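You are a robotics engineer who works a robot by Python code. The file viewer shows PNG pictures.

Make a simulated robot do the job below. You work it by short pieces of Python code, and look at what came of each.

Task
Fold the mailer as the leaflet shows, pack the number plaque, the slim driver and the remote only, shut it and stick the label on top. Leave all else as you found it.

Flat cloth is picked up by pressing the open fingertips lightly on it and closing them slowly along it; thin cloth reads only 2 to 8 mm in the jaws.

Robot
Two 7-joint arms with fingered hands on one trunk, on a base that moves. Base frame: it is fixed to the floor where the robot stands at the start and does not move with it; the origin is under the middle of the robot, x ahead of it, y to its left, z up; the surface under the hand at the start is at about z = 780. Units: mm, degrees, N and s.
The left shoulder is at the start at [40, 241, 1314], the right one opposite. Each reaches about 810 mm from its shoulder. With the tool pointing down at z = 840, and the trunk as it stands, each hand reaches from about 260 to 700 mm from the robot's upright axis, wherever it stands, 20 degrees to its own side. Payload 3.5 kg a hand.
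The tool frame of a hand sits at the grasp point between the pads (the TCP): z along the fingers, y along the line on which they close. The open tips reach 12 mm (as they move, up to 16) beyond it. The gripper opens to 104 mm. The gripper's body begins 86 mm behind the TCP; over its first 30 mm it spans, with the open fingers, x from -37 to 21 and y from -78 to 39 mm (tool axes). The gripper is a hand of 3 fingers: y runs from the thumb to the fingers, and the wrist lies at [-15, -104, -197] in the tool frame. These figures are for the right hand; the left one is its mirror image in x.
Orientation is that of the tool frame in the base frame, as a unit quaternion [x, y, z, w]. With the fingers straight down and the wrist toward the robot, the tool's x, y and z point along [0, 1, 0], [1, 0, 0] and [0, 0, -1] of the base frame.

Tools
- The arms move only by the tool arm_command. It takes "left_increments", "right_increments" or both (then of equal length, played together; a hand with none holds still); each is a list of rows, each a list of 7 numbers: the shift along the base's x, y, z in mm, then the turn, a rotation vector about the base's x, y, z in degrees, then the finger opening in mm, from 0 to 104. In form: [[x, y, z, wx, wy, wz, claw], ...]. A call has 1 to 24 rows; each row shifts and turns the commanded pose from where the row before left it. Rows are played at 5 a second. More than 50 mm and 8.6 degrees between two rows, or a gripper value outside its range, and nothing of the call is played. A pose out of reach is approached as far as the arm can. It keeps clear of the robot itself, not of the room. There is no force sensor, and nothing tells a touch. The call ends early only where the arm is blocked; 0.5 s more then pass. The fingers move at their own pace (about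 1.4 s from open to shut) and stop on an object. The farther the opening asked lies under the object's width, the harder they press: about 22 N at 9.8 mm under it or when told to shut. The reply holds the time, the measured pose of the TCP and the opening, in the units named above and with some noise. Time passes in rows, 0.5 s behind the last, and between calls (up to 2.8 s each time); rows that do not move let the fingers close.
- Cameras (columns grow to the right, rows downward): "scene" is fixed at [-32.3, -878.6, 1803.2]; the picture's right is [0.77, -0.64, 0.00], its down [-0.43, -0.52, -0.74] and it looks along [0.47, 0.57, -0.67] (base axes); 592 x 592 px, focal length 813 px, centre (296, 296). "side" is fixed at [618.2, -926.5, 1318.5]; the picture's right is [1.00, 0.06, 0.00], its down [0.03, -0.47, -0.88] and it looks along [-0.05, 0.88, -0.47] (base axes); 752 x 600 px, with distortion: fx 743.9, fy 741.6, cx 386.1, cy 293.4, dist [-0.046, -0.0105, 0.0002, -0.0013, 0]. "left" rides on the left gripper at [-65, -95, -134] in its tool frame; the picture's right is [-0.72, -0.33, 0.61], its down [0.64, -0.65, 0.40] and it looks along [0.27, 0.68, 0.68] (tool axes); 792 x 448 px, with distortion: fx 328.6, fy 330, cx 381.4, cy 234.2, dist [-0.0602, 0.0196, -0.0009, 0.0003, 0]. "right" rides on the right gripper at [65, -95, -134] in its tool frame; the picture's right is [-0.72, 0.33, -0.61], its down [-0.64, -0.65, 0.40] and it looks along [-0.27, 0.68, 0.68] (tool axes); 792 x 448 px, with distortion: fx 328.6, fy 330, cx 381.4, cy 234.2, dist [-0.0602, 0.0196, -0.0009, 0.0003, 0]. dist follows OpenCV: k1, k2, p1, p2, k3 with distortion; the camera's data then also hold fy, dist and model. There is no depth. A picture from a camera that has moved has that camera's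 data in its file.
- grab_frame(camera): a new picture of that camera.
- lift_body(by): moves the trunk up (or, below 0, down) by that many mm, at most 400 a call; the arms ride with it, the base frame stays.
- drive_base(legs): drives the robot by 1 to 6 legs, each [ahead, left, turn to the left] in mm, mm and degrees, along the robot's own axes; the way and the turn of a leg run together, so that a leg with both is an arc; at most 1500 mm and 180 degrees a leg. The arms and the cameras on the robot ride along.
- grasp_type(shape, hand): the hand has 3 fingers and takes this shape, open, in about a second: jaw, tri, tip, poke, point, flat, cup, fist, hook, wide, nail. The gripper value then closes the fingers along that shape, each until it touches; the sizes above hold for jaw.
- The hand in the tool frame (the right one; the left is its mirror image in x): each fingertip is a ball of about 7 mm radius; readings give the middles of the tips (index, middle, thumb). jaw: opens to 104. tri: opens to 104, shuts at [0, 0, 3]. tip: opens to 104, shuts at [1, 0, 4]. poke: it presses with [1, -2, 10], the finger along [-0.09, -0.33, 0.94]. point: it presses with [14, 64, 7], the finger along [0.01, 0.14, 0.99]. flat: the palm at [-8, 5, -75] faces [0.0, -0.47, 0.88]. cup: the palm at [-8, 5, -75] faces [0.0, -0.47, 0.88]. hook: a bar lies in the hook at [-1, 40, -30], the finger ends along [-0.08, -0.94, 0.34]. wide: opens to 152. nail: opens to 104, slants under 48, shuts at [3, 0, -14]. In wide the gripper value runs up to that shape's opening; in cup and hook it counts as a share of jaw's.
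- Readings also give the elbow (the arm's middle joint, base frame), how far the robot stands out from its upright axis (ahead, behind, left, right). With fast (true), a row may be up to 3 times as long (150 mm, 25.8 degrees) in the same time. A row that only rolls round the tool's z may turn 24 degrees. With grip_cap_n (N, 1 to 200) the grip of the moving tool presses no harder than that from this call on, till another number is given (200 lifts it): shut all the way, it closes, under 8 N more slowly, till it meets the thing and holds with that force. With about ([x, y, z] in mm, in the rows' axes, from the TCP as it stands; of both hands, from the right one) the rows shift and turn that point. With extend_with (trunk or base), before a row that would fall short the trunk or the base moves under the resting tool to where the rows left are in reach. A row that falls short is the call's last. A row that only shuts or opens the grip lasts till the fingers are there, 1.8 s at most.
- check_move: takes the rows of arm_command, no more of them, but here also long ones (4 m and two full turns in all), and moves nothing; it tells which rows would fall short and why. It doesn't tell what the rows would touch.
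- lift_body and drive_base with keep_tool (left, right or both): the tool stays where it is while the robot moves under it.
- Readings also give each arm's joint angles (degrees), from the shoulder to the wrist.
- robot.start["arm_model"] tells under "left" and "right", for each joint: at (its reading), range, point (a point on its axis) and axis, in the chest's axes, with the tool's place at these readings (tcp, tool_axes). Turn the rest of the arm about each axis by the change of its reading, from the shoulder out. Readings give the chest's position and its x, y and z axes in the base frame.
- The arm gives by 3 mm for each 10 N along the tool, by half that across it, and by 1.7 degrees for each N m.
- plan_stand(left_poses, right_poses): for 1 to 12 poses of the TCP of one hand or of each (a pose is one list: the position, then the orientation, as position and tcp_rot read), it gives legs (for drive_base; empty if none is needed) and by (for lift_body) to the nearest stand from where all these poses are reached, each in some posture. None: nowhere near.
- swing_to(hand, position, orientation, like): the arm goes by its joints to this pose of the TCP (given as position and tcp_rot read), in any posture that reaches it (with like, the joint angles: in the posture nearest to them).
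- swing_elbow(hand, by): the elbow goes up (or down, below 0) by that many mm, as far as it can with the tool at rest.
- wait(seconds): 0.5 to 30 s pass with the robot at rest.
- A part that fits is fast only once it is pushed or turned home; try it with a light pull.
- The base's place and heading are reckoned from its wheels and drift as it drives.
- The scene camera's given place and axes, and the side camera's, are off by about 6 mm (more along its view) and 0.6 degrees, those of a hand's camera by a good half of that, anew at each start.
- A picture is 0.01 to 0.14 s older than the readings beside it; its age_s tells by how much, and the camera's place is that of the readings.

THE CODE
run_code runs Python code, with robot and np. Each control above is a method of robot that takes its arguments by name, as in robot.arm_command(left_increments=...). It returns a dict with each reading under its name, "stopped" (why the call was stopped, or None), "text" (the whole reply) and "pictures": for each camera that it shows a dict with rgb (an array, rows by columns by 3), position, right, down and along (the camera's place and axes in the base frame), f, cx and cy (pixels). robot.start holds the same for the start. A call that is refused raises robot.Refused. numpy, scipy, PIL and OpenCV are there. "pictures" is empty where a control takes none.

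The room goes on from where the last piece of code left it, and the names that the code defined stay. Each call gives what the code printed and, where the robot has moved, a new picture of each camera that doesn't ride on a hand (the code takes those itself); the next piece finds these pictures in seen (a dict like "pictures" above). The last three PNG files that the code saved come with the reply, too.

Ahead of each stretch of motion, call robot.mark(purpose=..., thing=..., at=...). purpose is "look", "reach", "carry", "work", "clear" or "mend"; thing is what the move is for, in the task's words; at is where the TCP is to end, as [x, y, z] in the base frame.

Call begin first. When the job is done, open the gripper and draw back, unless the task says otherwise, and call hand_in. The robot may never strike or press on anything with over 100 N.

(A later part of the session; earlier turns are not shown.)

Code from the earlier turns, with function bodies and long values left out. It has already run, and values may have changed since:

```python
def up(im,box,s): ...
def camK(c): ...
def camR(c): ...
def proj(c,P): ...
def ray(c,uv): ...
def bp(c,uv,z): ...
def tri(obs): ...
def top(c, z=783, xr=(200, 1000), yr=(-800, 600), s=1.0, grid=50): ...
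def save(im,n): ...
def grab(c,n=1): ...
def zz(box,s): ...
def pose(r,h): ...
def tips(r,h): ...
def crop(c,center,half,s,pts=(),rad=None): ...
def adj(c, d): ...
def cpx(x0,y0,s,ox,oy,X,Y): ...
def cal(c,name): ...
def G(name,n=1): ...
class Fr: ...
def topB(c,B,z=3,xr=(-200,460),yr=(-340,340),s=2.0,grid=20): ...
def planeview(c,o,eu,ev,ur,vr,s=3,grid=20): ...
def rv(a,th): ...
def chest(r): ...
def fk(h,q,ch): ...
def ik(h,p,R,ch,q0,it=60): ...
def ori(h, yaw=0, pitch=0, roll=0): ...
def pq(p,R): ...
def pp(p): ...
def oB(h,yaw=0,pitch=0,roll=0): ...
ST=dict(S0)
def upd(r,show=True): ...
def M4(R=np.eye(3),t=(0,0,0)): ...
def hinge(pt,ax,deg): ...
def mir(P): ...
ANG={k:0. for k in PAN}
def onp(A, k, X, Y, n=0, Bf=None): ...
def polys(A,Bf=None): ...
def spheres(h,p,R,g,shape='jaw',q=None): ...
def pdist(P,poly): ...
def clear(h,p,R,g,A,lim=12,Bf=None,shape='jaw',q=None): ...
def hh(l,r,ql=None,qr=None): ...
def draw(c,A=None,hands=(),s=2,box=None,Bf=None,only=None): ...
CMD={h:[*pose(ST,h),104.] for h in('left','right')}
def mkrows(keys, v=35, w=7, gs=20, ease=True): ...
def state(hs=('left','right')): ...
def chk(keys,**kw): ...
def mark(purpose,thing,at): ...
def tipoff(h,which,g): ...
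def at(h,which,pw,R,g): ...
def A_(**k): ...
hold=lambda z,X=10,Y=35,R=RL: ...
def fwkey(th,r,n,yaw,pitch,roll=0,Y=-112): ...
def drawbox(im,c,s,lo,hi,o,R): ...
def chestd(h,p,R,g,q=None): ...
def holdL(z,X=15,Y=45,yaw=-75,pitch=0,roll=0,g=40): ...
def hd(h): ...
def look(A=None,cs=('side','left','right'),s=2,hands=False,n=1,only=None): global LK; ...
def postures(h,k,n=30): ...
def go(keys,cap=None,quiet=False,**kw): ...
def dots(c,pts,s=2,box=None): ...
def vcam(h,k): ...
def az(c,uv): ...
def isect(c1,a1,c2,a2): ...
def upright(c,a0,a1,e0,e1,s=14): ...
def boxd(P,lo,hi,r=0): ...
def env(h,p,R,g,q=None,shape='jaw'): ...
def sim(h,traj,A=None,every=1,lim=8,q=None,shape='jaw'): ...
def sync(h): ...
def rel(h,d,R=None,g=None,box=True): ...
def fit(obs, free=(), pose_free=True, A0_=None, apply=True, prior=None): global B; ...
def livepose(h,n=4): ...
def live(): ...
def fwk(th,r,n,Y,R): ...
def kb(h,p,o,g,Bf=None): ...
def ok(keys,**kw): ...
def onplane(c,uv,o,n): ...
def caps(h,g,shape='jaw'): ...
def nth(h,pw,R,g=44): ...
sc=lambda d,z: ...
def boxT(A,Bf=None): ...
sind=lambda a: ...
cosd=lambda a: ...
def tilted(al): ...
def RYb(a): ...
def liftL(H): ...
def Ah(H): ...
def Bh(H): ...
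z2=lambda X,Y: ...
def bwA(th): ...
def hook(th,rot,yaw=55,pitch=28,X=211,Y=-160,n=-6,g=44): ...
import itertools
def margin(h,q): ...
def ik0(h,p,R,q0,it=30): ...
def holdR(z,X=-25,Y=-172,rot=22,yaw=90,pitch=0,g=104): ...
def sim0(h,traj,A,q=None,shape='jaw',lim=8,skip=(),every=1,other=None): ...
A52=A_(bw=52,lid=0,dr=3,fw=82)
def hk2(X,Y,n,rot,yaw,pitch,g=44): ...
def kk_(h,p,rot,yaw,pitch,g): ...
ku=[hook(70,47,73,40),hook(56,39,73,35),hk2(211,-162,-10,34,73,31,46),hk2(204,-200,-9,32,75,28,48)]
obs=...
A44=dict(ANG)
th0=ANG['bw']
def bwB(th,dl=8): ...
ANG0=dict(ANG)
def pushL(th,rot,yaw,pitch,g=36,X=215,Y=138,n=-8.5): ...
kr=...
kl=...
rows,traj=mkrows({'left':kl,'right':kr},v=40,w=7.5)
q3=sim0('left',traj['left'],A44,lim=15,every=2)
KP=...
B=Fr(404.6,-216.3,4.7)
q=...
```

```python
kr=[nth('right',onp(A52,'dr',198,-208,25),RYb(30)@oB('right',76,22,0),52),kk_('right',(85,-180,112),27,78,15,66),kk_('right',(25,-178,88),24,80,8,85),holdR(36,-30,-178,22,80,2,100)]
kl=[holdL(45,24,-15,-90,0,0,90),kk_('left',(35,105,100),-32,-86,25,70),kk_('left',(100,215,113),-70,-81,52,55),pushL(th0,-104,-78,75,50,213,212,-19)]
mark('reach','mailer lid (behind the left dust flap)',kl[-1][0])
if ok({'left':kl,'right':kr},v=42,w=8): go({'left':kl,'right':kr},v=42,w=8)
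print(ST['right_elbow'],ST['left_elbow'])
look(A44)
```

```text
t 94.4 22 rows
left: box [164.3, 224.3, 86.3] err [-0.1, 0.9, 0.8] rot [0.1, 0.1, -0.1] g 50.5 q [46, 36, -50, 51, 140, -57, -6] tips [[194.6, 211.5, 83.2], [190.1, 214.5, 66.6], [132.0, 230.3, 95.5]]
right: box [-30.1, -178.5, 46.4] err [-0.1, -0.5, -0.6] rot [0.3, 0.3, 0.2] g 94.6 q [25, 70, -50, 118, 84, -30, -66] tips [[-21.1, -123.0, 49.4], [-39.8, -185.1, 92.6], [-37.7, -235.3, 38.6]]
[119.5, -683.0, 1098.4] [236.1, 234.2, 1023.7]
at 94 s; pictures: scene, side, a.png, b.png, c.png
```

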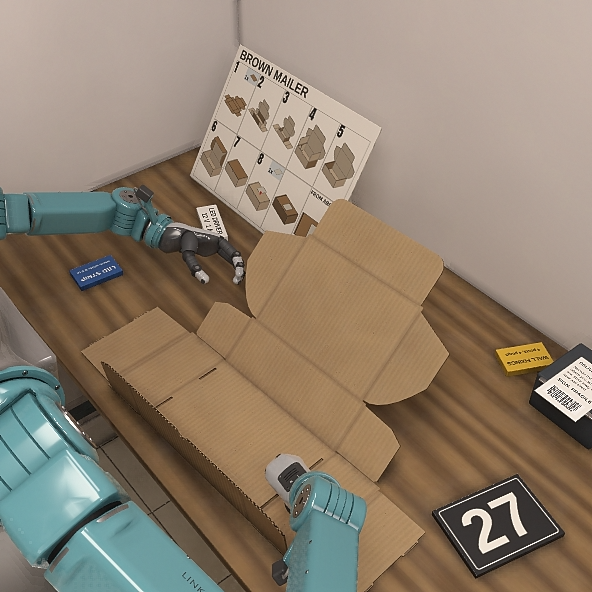

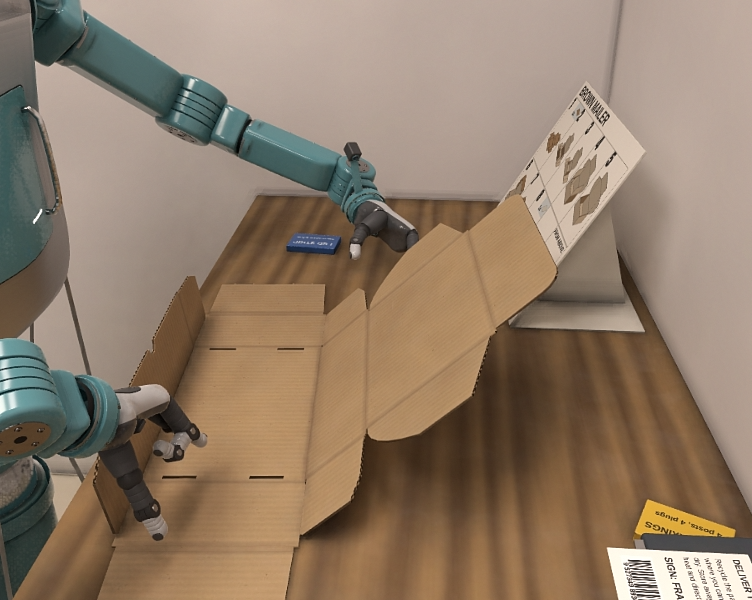

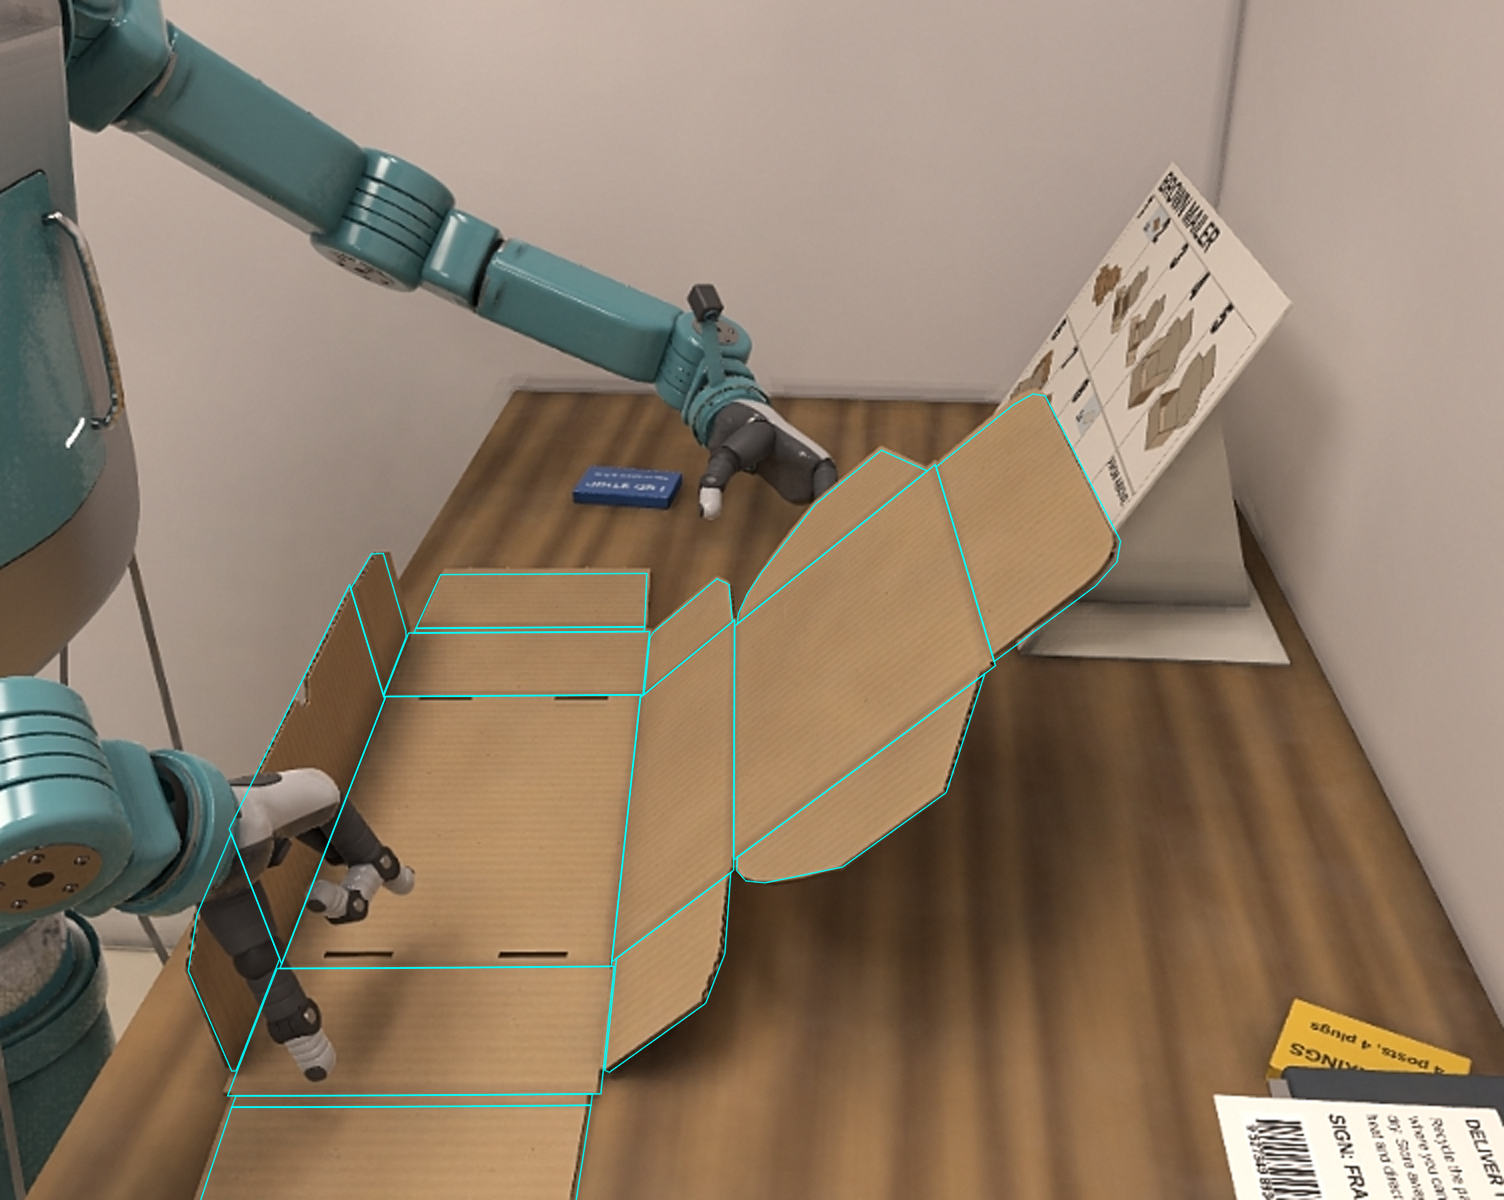

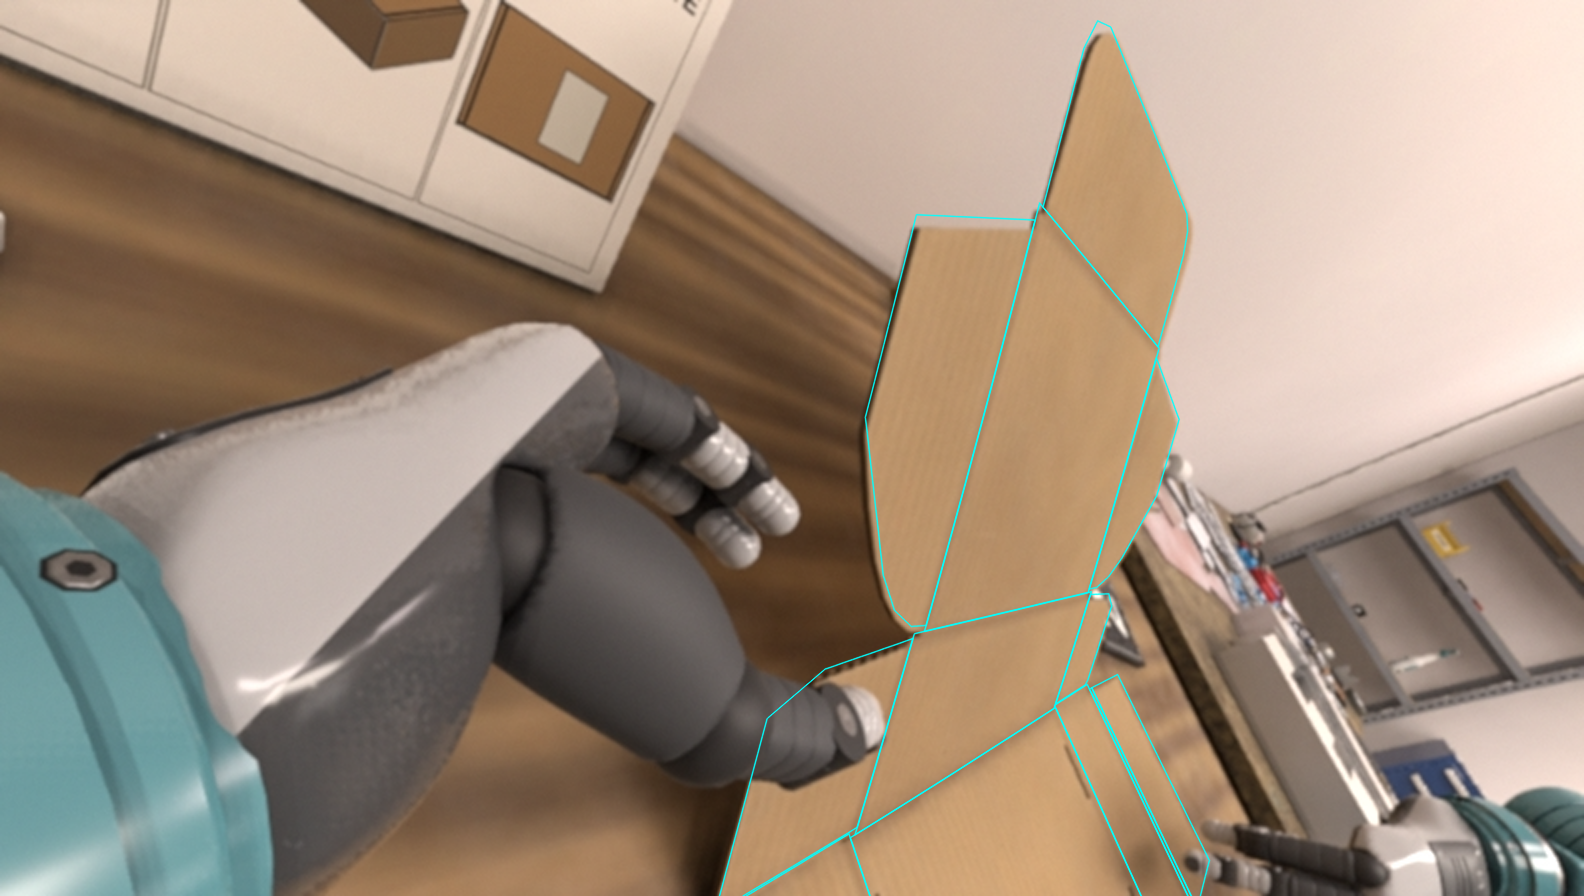

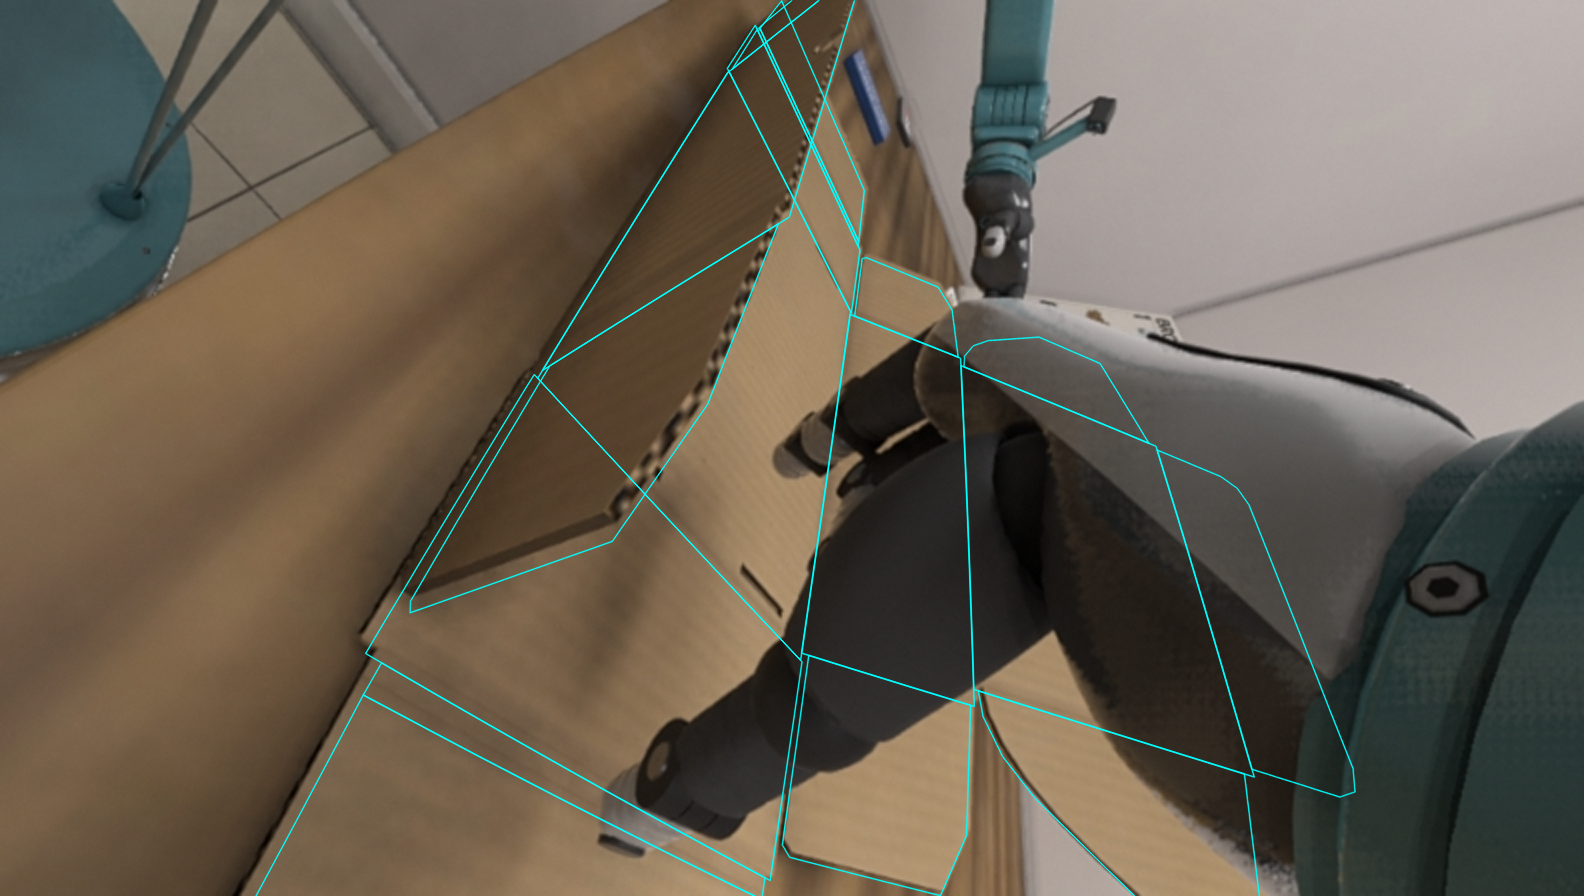

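```python
mark('reach','mailer base (hold it down)',holdR(0,-36,-178)[0])
r=upd(robot.grasp_type(shape='jaw',hand='right')); CMD['right'][2]=104
for pitch in (-2,-4,-6):
    k=holdR(0,-36,-178,22,82,pitch); print(pitch,[pp(B.l(k[0]+k[1]@tipoff('right',w,104))) for w in ('index','middle','thumb')])
state()
```

```text
-2 [[-32.0, -118.9, 7.2], [-16.0, -121.3, 12.5], [-43.5, -236.8, 7.6]]
-4 [[-31.3, -119.1, 5.2], [-15.3, -121.5, 10.6], [-44.3, -236.7, 9.5]]
-6 [[-30.5, -119.4, 3.3], [-14.6, -121.8, 8.7], [-45.1, -236.6, 11.4]]
left: box [164.2, 224.2, 86.3] err [-0.2, 0.8, 0.8] rot [0.1, 0.2, -0.1] g 50.5 q [46, 36, -50, 51, 140, -57, -6] tips [[194.5, 211.4, 83.1], [189.9, 214.4, 66.6], [132.0, 230.3, 95.6]]
right: box [-30.0, -178.4, 46.4] err [0.0, -0.4, -0.6] rot [0.3, 0.3, 0.2] g 97.6 q [25, 70, -50, 118, 84, -30, -66] tips [[-26.0, -120.5, 46.4], [-10.1, -126.5, 52.2], [-37.7, -236.2, 39.2]]
at 95 s; pictures: scene, side
```

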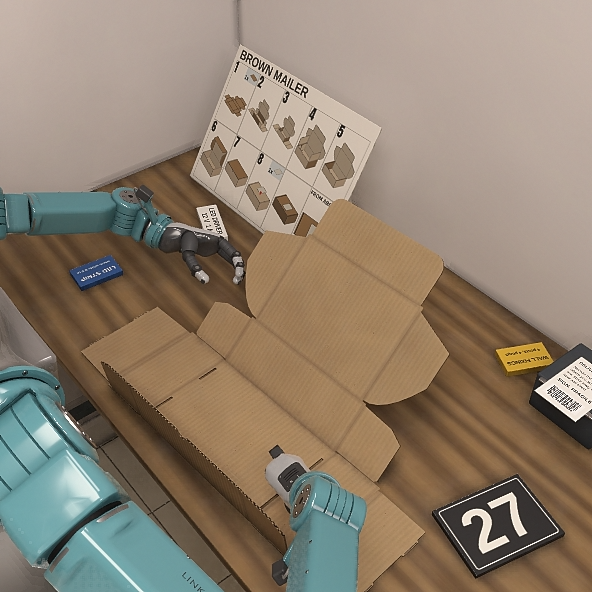

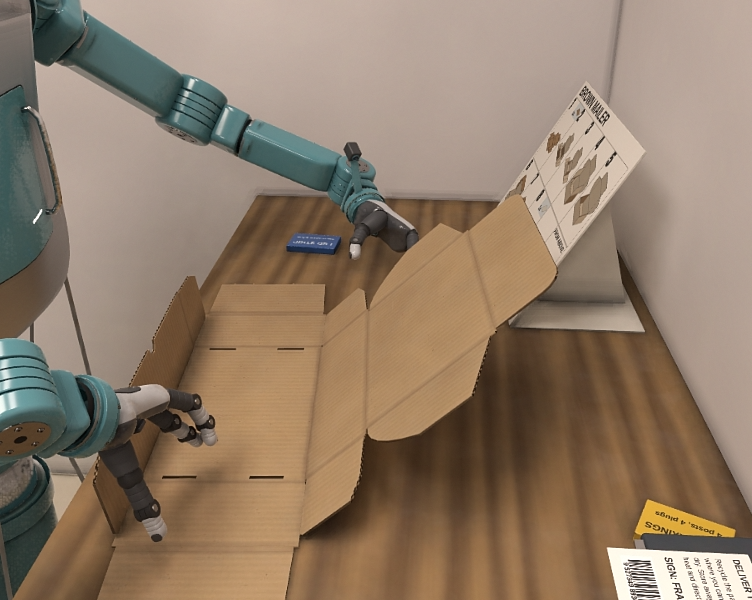

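```python
kr=[holdR(14,-35,-177,22,82,-2),holdR(3,-36,-177,22,82,-3),holdR(-8,-38,-181,22,82,-4)]
kl=[pushL(th0,-104,-78,75,50,213,185,-19),pushL(th0,-104,-78,75,50,213,160,-19),pushL(th0,-104,-78,75,50,213,146,-18)]
if ok({'left':kl,'right':kr},v=[25,16,8]): go({'left':kl,'right':kr},v=[25,16,8])
look(A44)
KP=[(54,-92,-79,73,46,213,145,-12),(66,-80,-80,70,42,213,143,-11),(79,-70,-81,66,42,213,141,-11),(92,-60,-82,62,42,213,140,-11),(106,-49,-83,58,42,213,140,-11),(119,-39,-85,54,42,213,140,-11),(131,-30,-86,51,42,213,140,-11)]
q=np.array(ST['left_joint angles'],float)
for k in KP:
    kk=pushL(*k); q,e=ik0('left',kk[0],kk[1],q); print(k,np.round(q).astype(int).tolist(),round(e),env('left',*kk,q=q),clear('left',*kk,bwB(k[0]),lim=9,q=q))
```

```text
t 98.1 6 rows
left: box [163.5, 159.8, 87.9] err [-0.3, 2.5, 1.7] rot [0.1, 0.1, -0.1] g 50.5 q [45, 32, -51, 57, 135, -48, -1] tips [[193.8, 147.0, 84.8], [189.3, 150.1, 68.2], [131.3, 165.9, 97.1]]
right: box [-36.9, -177.5, 11.3] err [0.8, 3.6, 8.3] rot [1.5, -0.7, 0.2] g 96.8 q [23, 66, -53, 116, 69, -31, -57] tips [[-30.8, -119.5, 7.1], [-16.4, -119.8, 12.1], [-44.6, -237.0, 9.4]]
(54, -92, -79, 73, 46, 213, 145, -12) [39, 35, -46, 66, 137, -46, -12] 0 {} {'dl:index': -1.3, 'dl:middle': 7.8}
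(66, -80, -80, 70, 42, 213, 143, -11) [34, 36, -41, 72, 138, -47, -24] 0 {} {'dl:index': -2.1, 'dl:middle': 6.6}
(79, -70, -81, 66, 42, 213, 141, -11) [30, 37, -38, 77, 138, -50, -33] 0 {} {'dl:index': -1.4, 'dl:middle': 6.0}
(92, -60, -82, 62, 42, 213, 140, -11) [27, 38, -35, 80, 137, -53, -42] 0 {} {'dl:index': -1.0, 'dl:middle': 5.6}
(106, -49, -83, 58, 42, 213, 140, -11) [23, 38, -33, 84, 136, -56, -52] 0 {} {'dl:index': -0.5, 'dl:middle': 5.1}
(119, -39, -85, 54, 42, 213, 140, -11) [21, 39, -32, 86, 134, -59, -61] 0 {} {'dl:index': -0.0, 'dl:middle': 4.7}
(131, -30, -86, 51, 42, 213, 140, -11) [18, 39, -31, 88, 131, -60, -70] 0 {} {'dl:index': 0.4, 'dl:middle': 4.3}
at 99 s; pictures: scene, side, a.png, b.png, c.png
```

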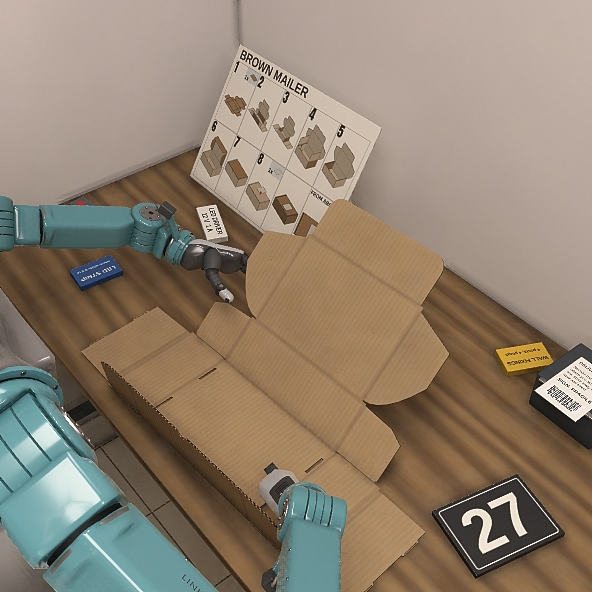

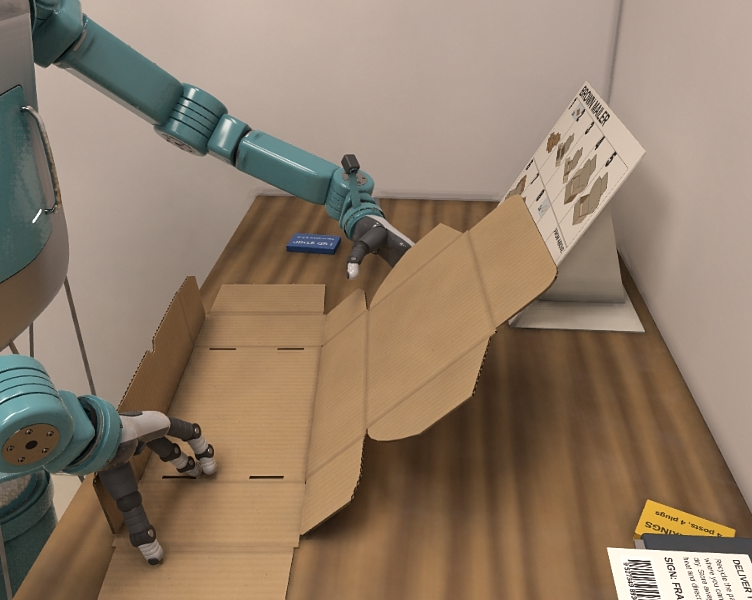

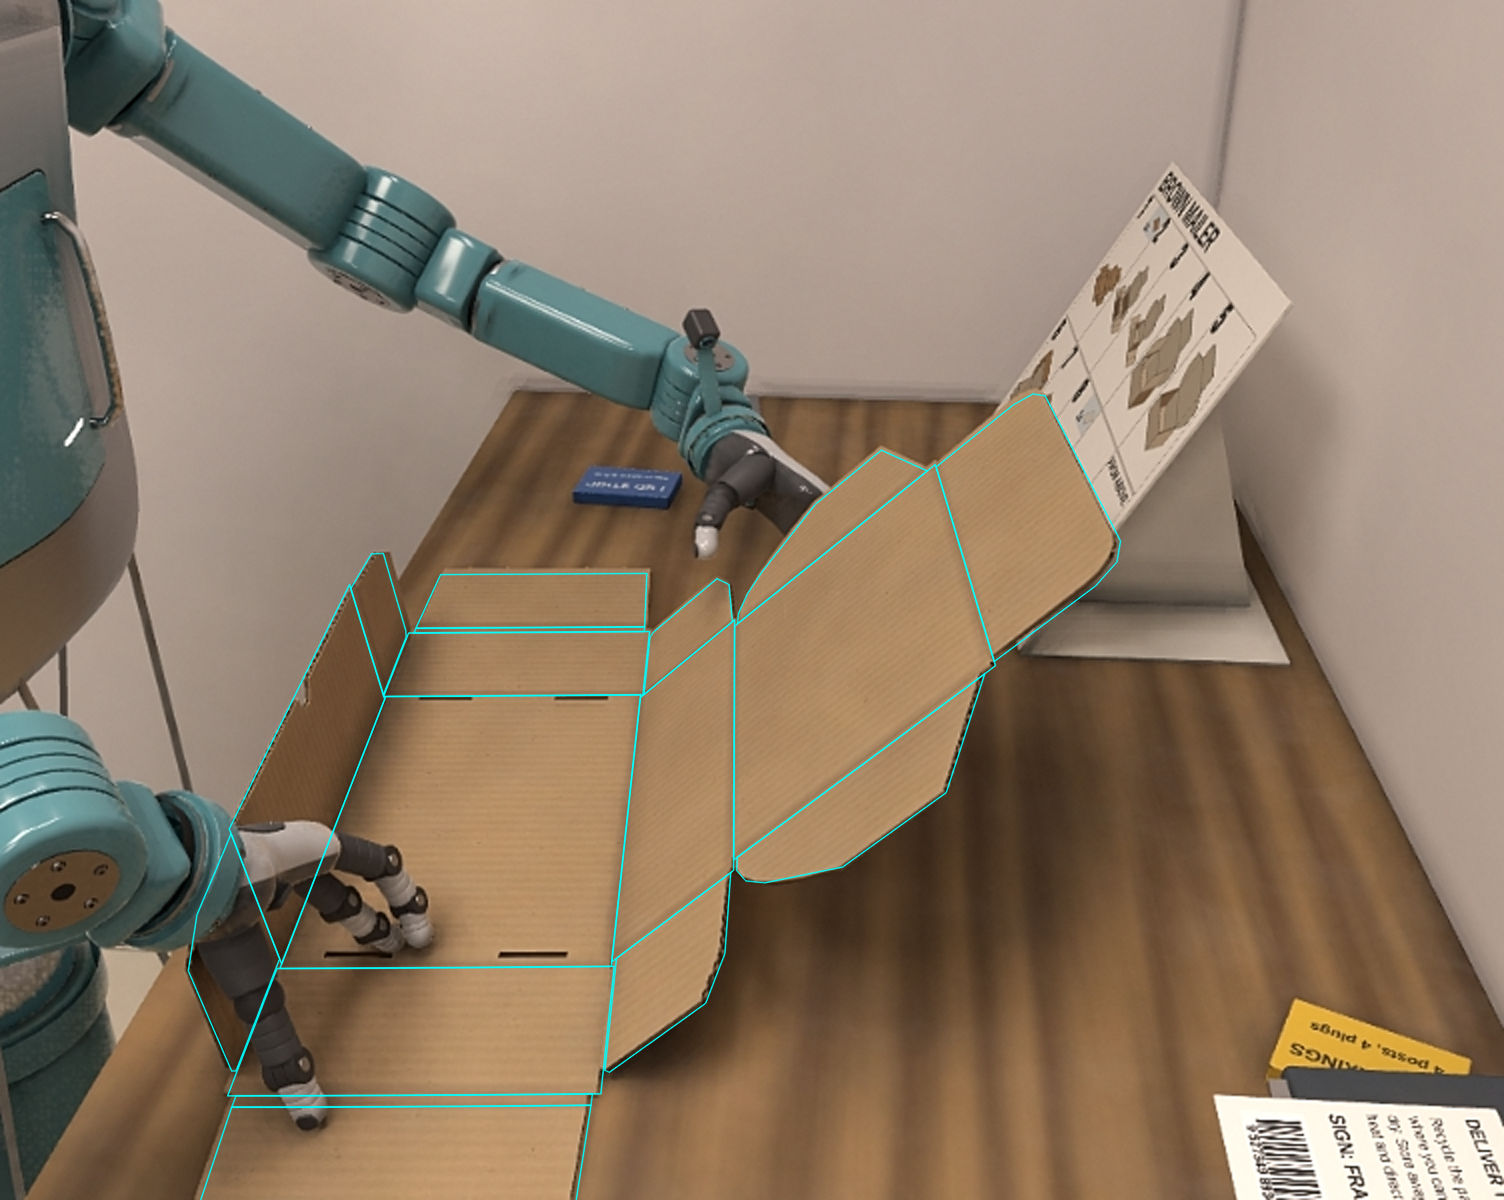

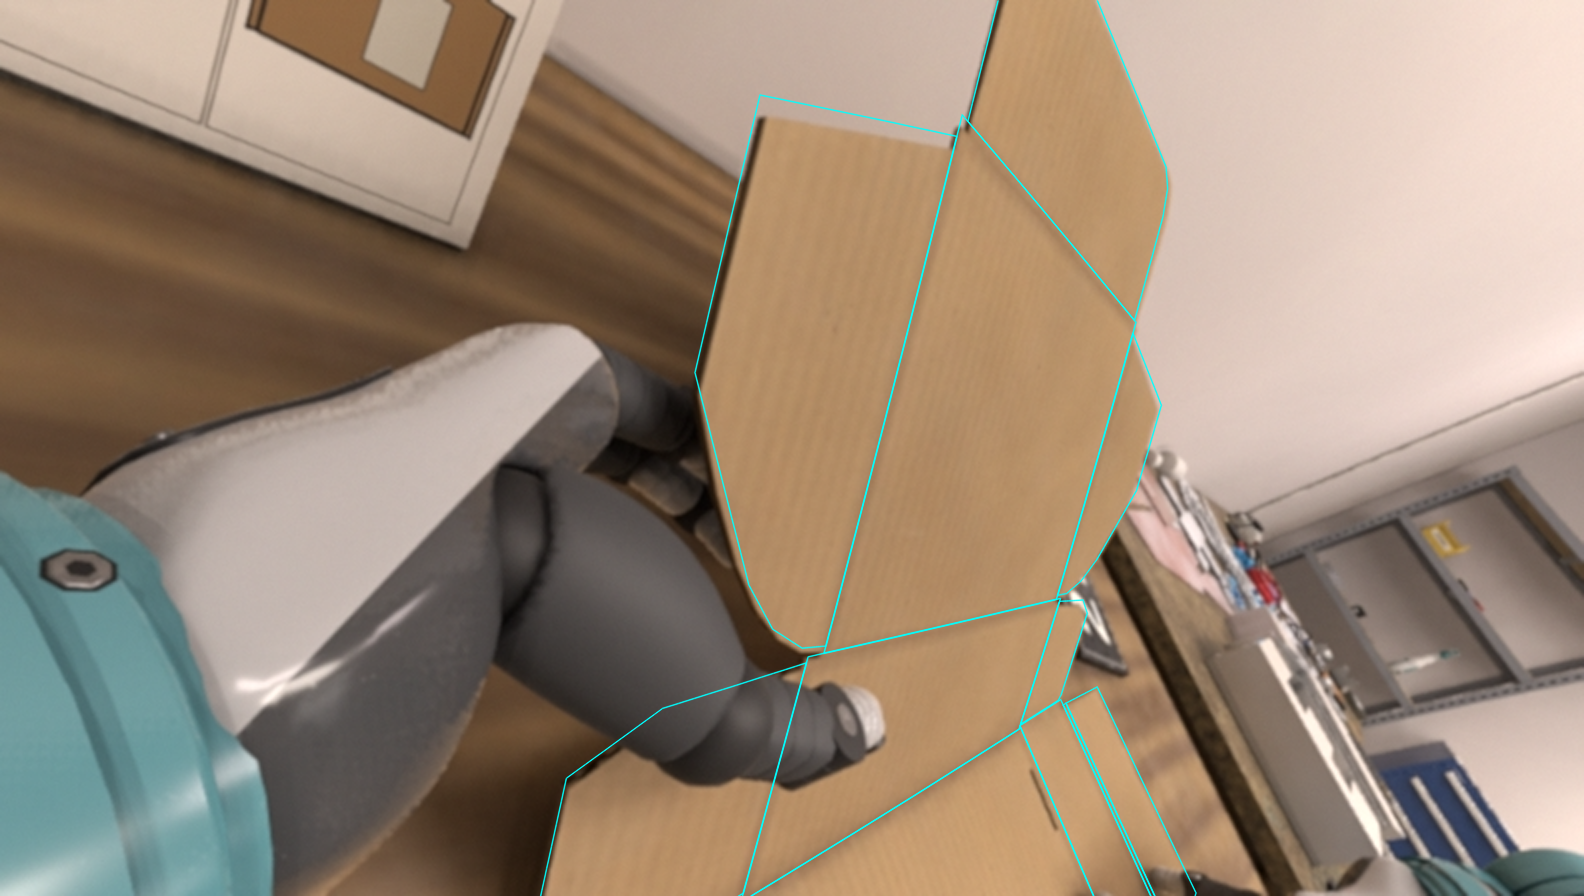

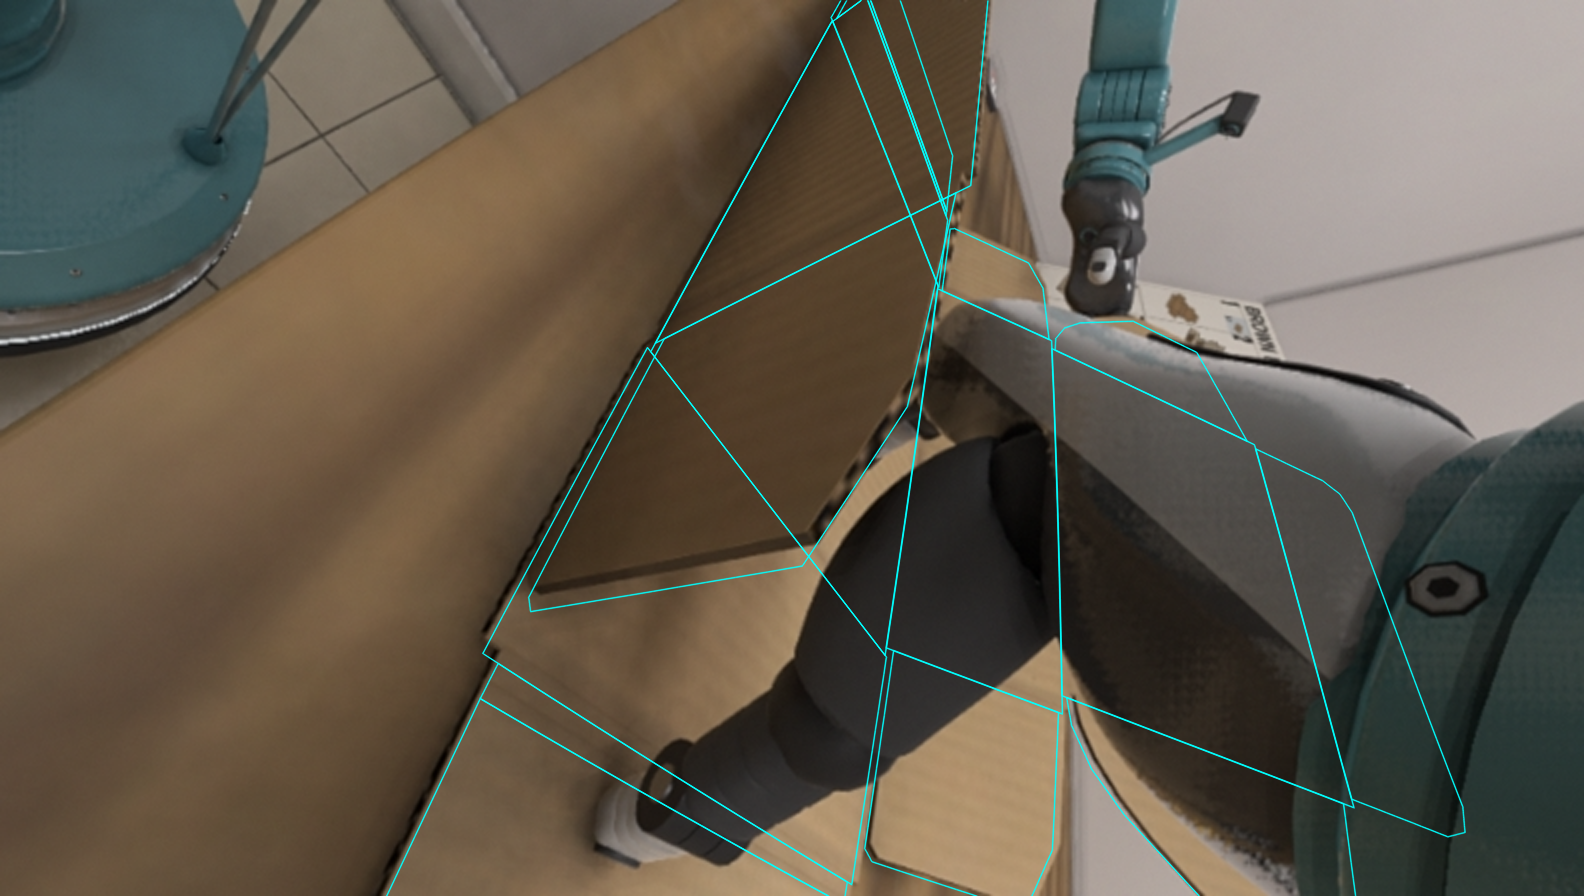

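```python
kl=[pushL(*k) for k in KP[:4]]
mark('work','mailer back wall',pushL(*KP[-1])[0])
if ok({'left':kl},v=15,w=6): go({'left':kl},v=15,w=6)
look(bwB(92),cs=('side','scene','left'))
```

```text
t 101.8 9 rows
left: box [62.7, 157.4, 122.7] err [-1.9, -0.3, 1.3] rot [0.1, 0.1, 0.3] g 41.6 q [27, 38, -35, 81, 137, -52, -41] tips [[80.5, 139.7, 137.4], [89.2, 142.2, 122.4], [38.7, 168.1, 110.9]]
right: box [-35.5, -180.0, 11.5] err [2.4, 1.2, 8.5] rot [0.7, -0.8, -0.1] g 93.6 q [23, 66, -52, 117, 68, -32, -56] tips [[-29.8, -119.2, 7.2], [-14.7, -122.4, 11.5], [-44.0, -237.2, 11.0]]
at 103 s; pictures: scene, side, a.png, b.png, c.png
```

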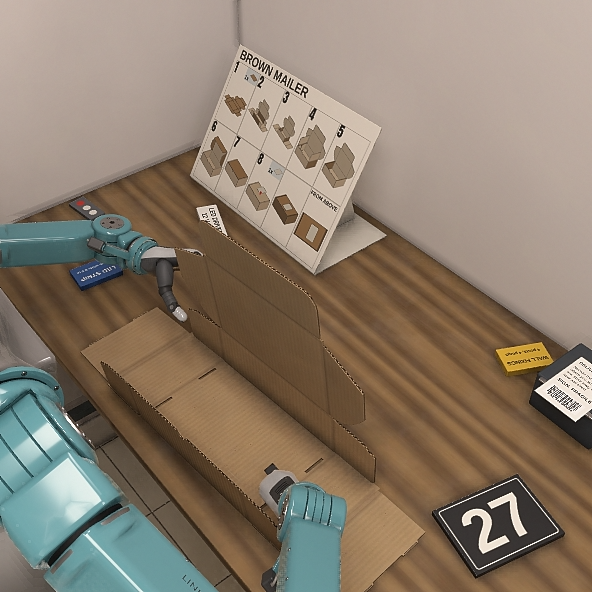

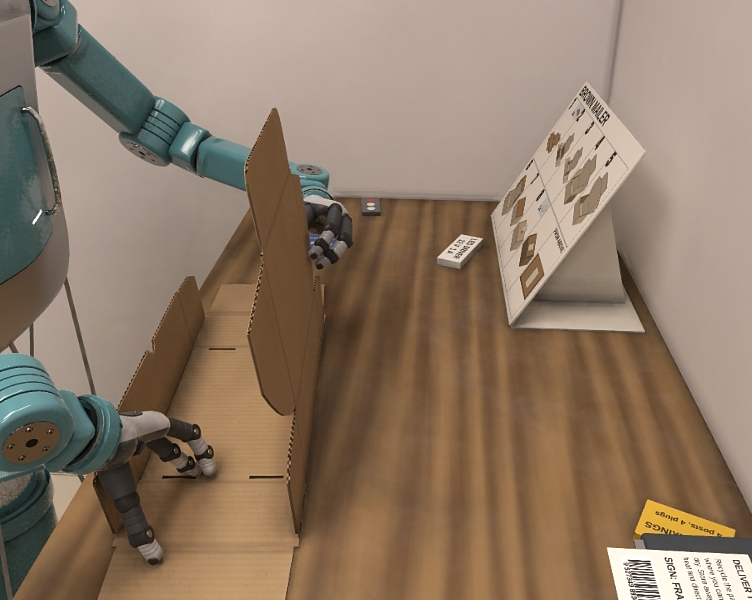

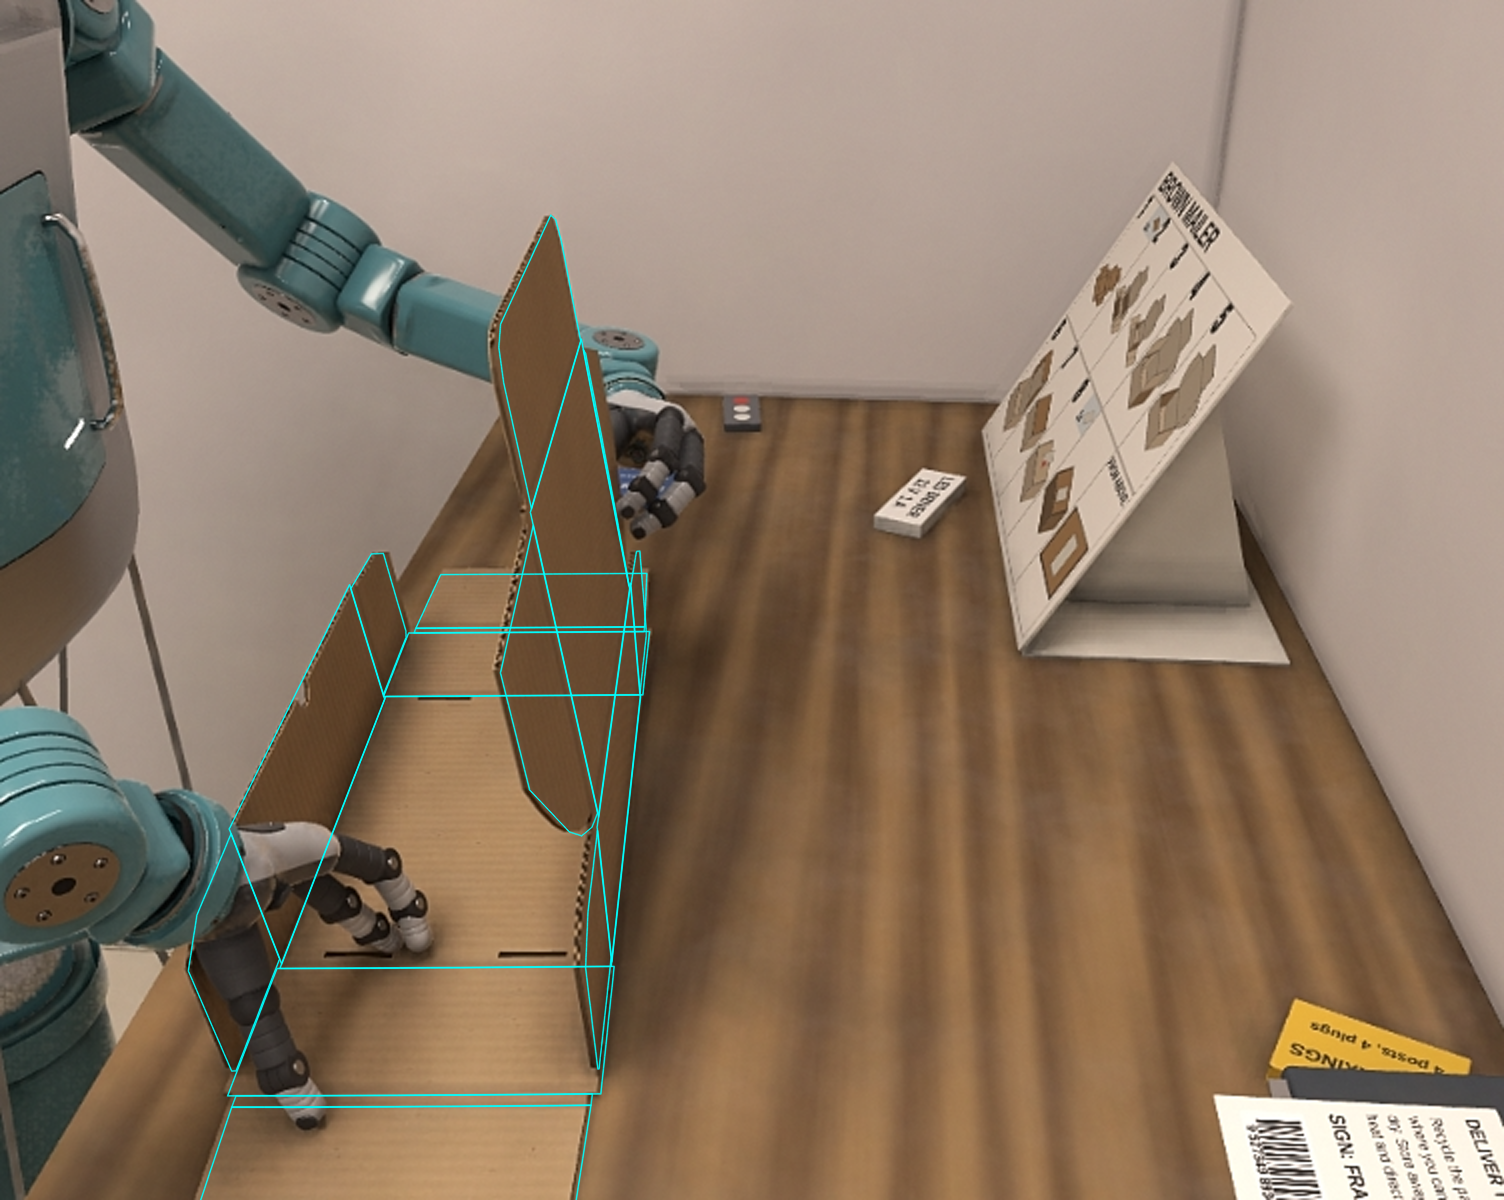

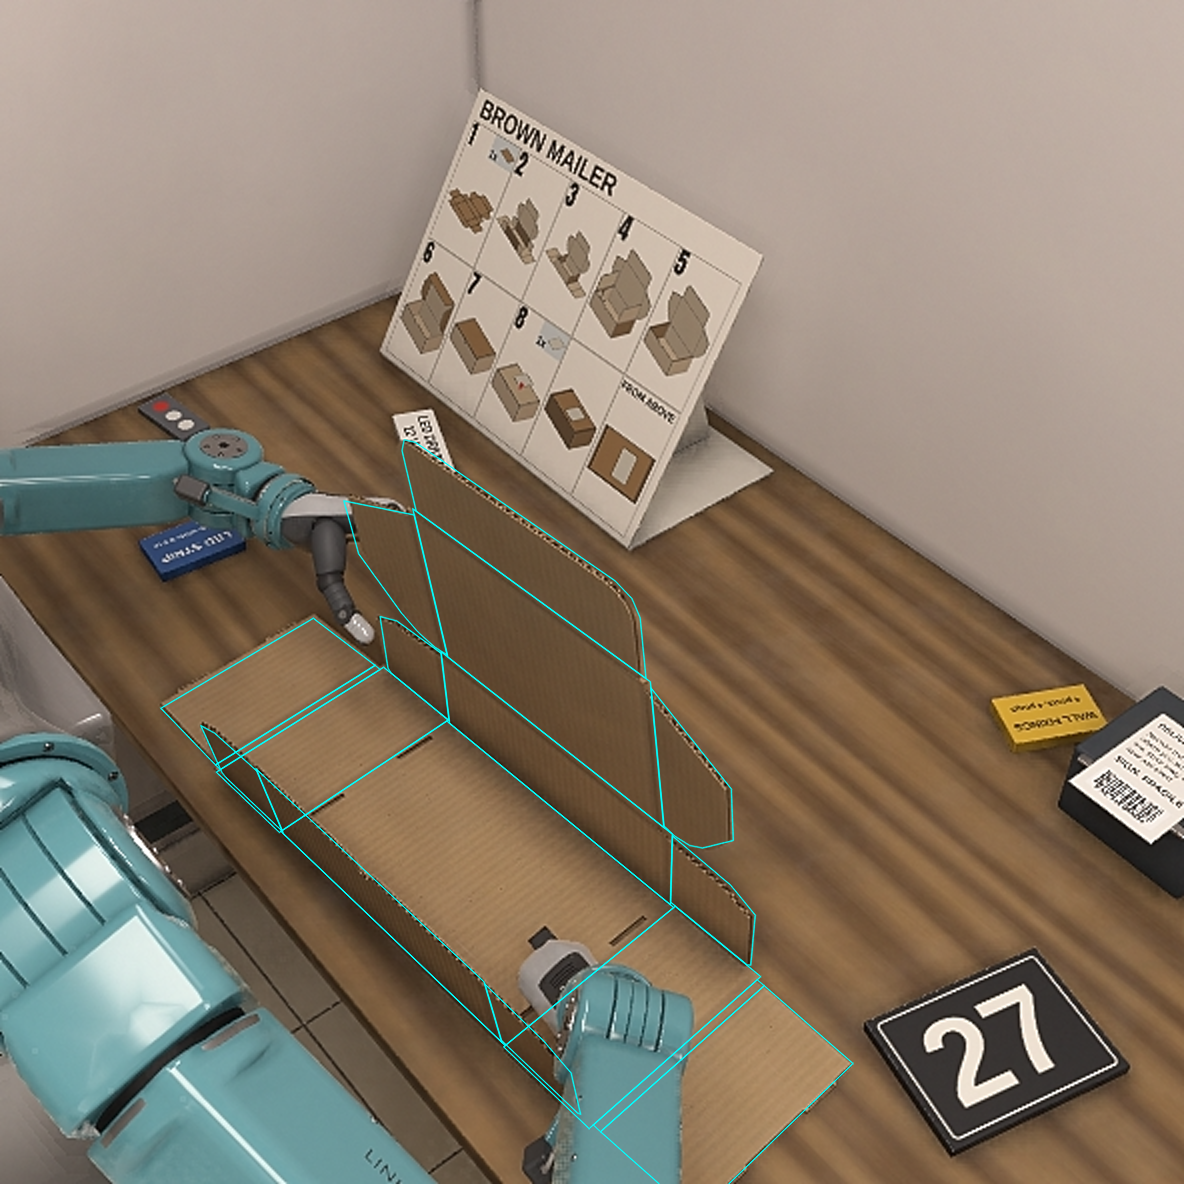

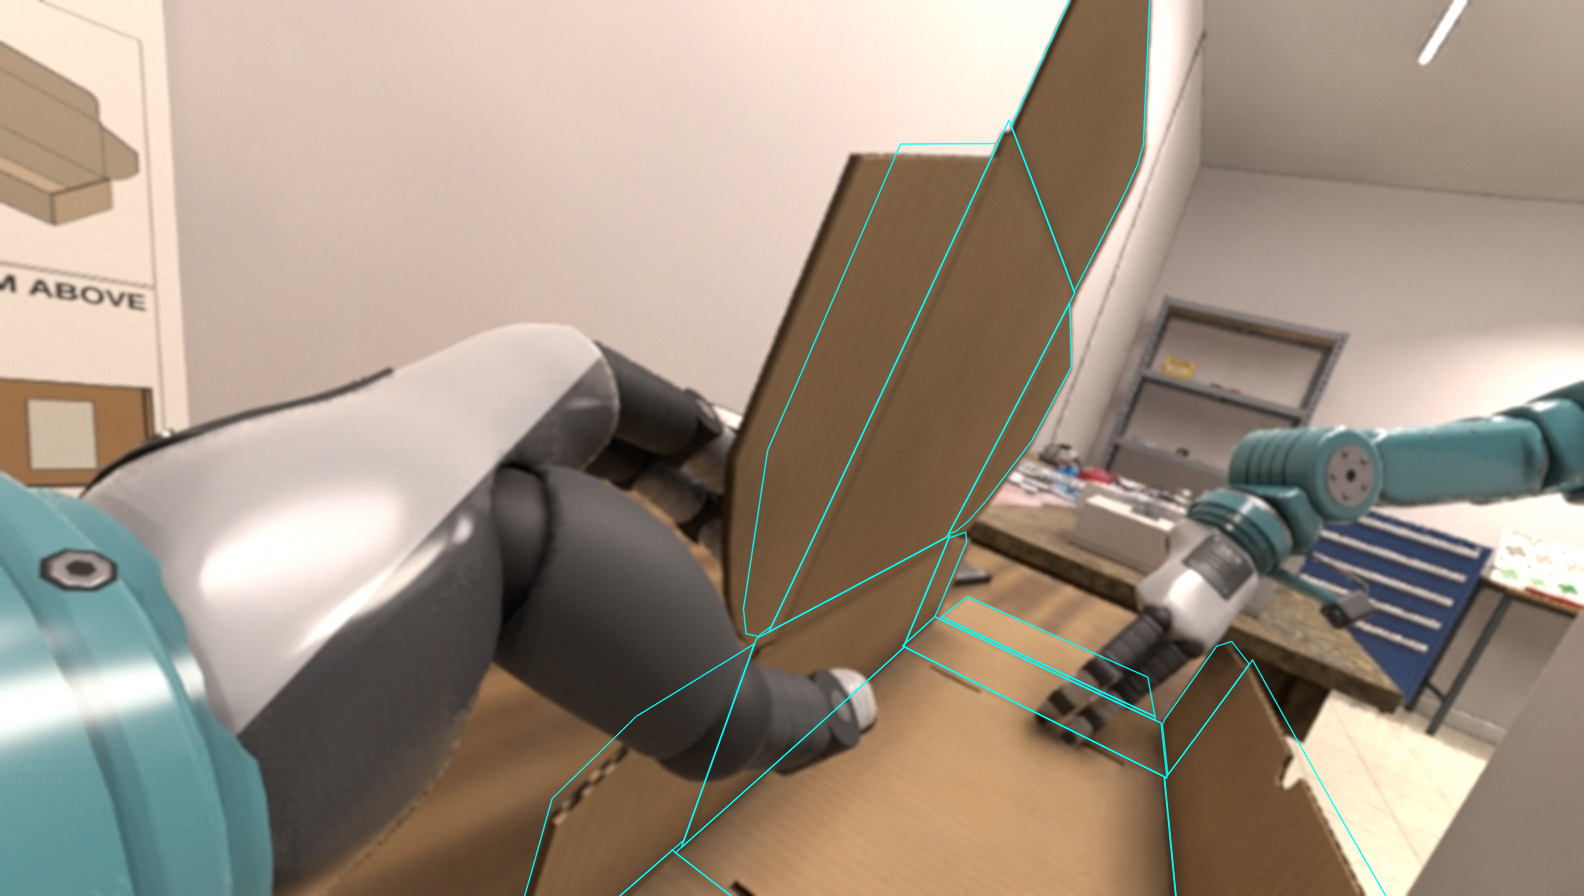

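```python
def bwB(th,dl=1): f=np.clip((th-th0)/45,0,1.6); return A_(bw=th,lid=ANG0['lid']+5*f,dl=dl,dr=ANG0['dr'])
KP2=[(107,-49,-83,58,42,213,140,-11),(122,-37,-85,54,42,213,140,-11)]
kl=[pushL(*k) for k in KP2]
if ok({'left':kl},v=15,w=6): go({'left':kl},v=15,w=6)
look(bwB(122),cs=('side','scene','right'))
```

```text
t 106.3 5 rows
left: box [7.2, 162.4, 99.4] err [-1.1, 2.7, 0.4] rot [0.0, 0.0, 0.6] g 42.1 q [19, 39, -32, 88, 134, -58, -64] tips [[15.8, 141.9, 118.2], [29.9, 143.6, 107.7], [-9.1, 176.6, 80.4]]
right: box [-35.5, -180.2, 11.5] err [2.4, 1.0, 8.5] rot [0.6, -0.7, -0.0] g 93.6 q [23, 66, -53, 117, 67, -32, -56] tips [[-29.9, -119.4, 7.1], [-14.8, -122.6, 11.4], [-44.0, -237.4, 11.2]]
at 107 s; pictures: scene, side, a.png, b.png, c.png
```

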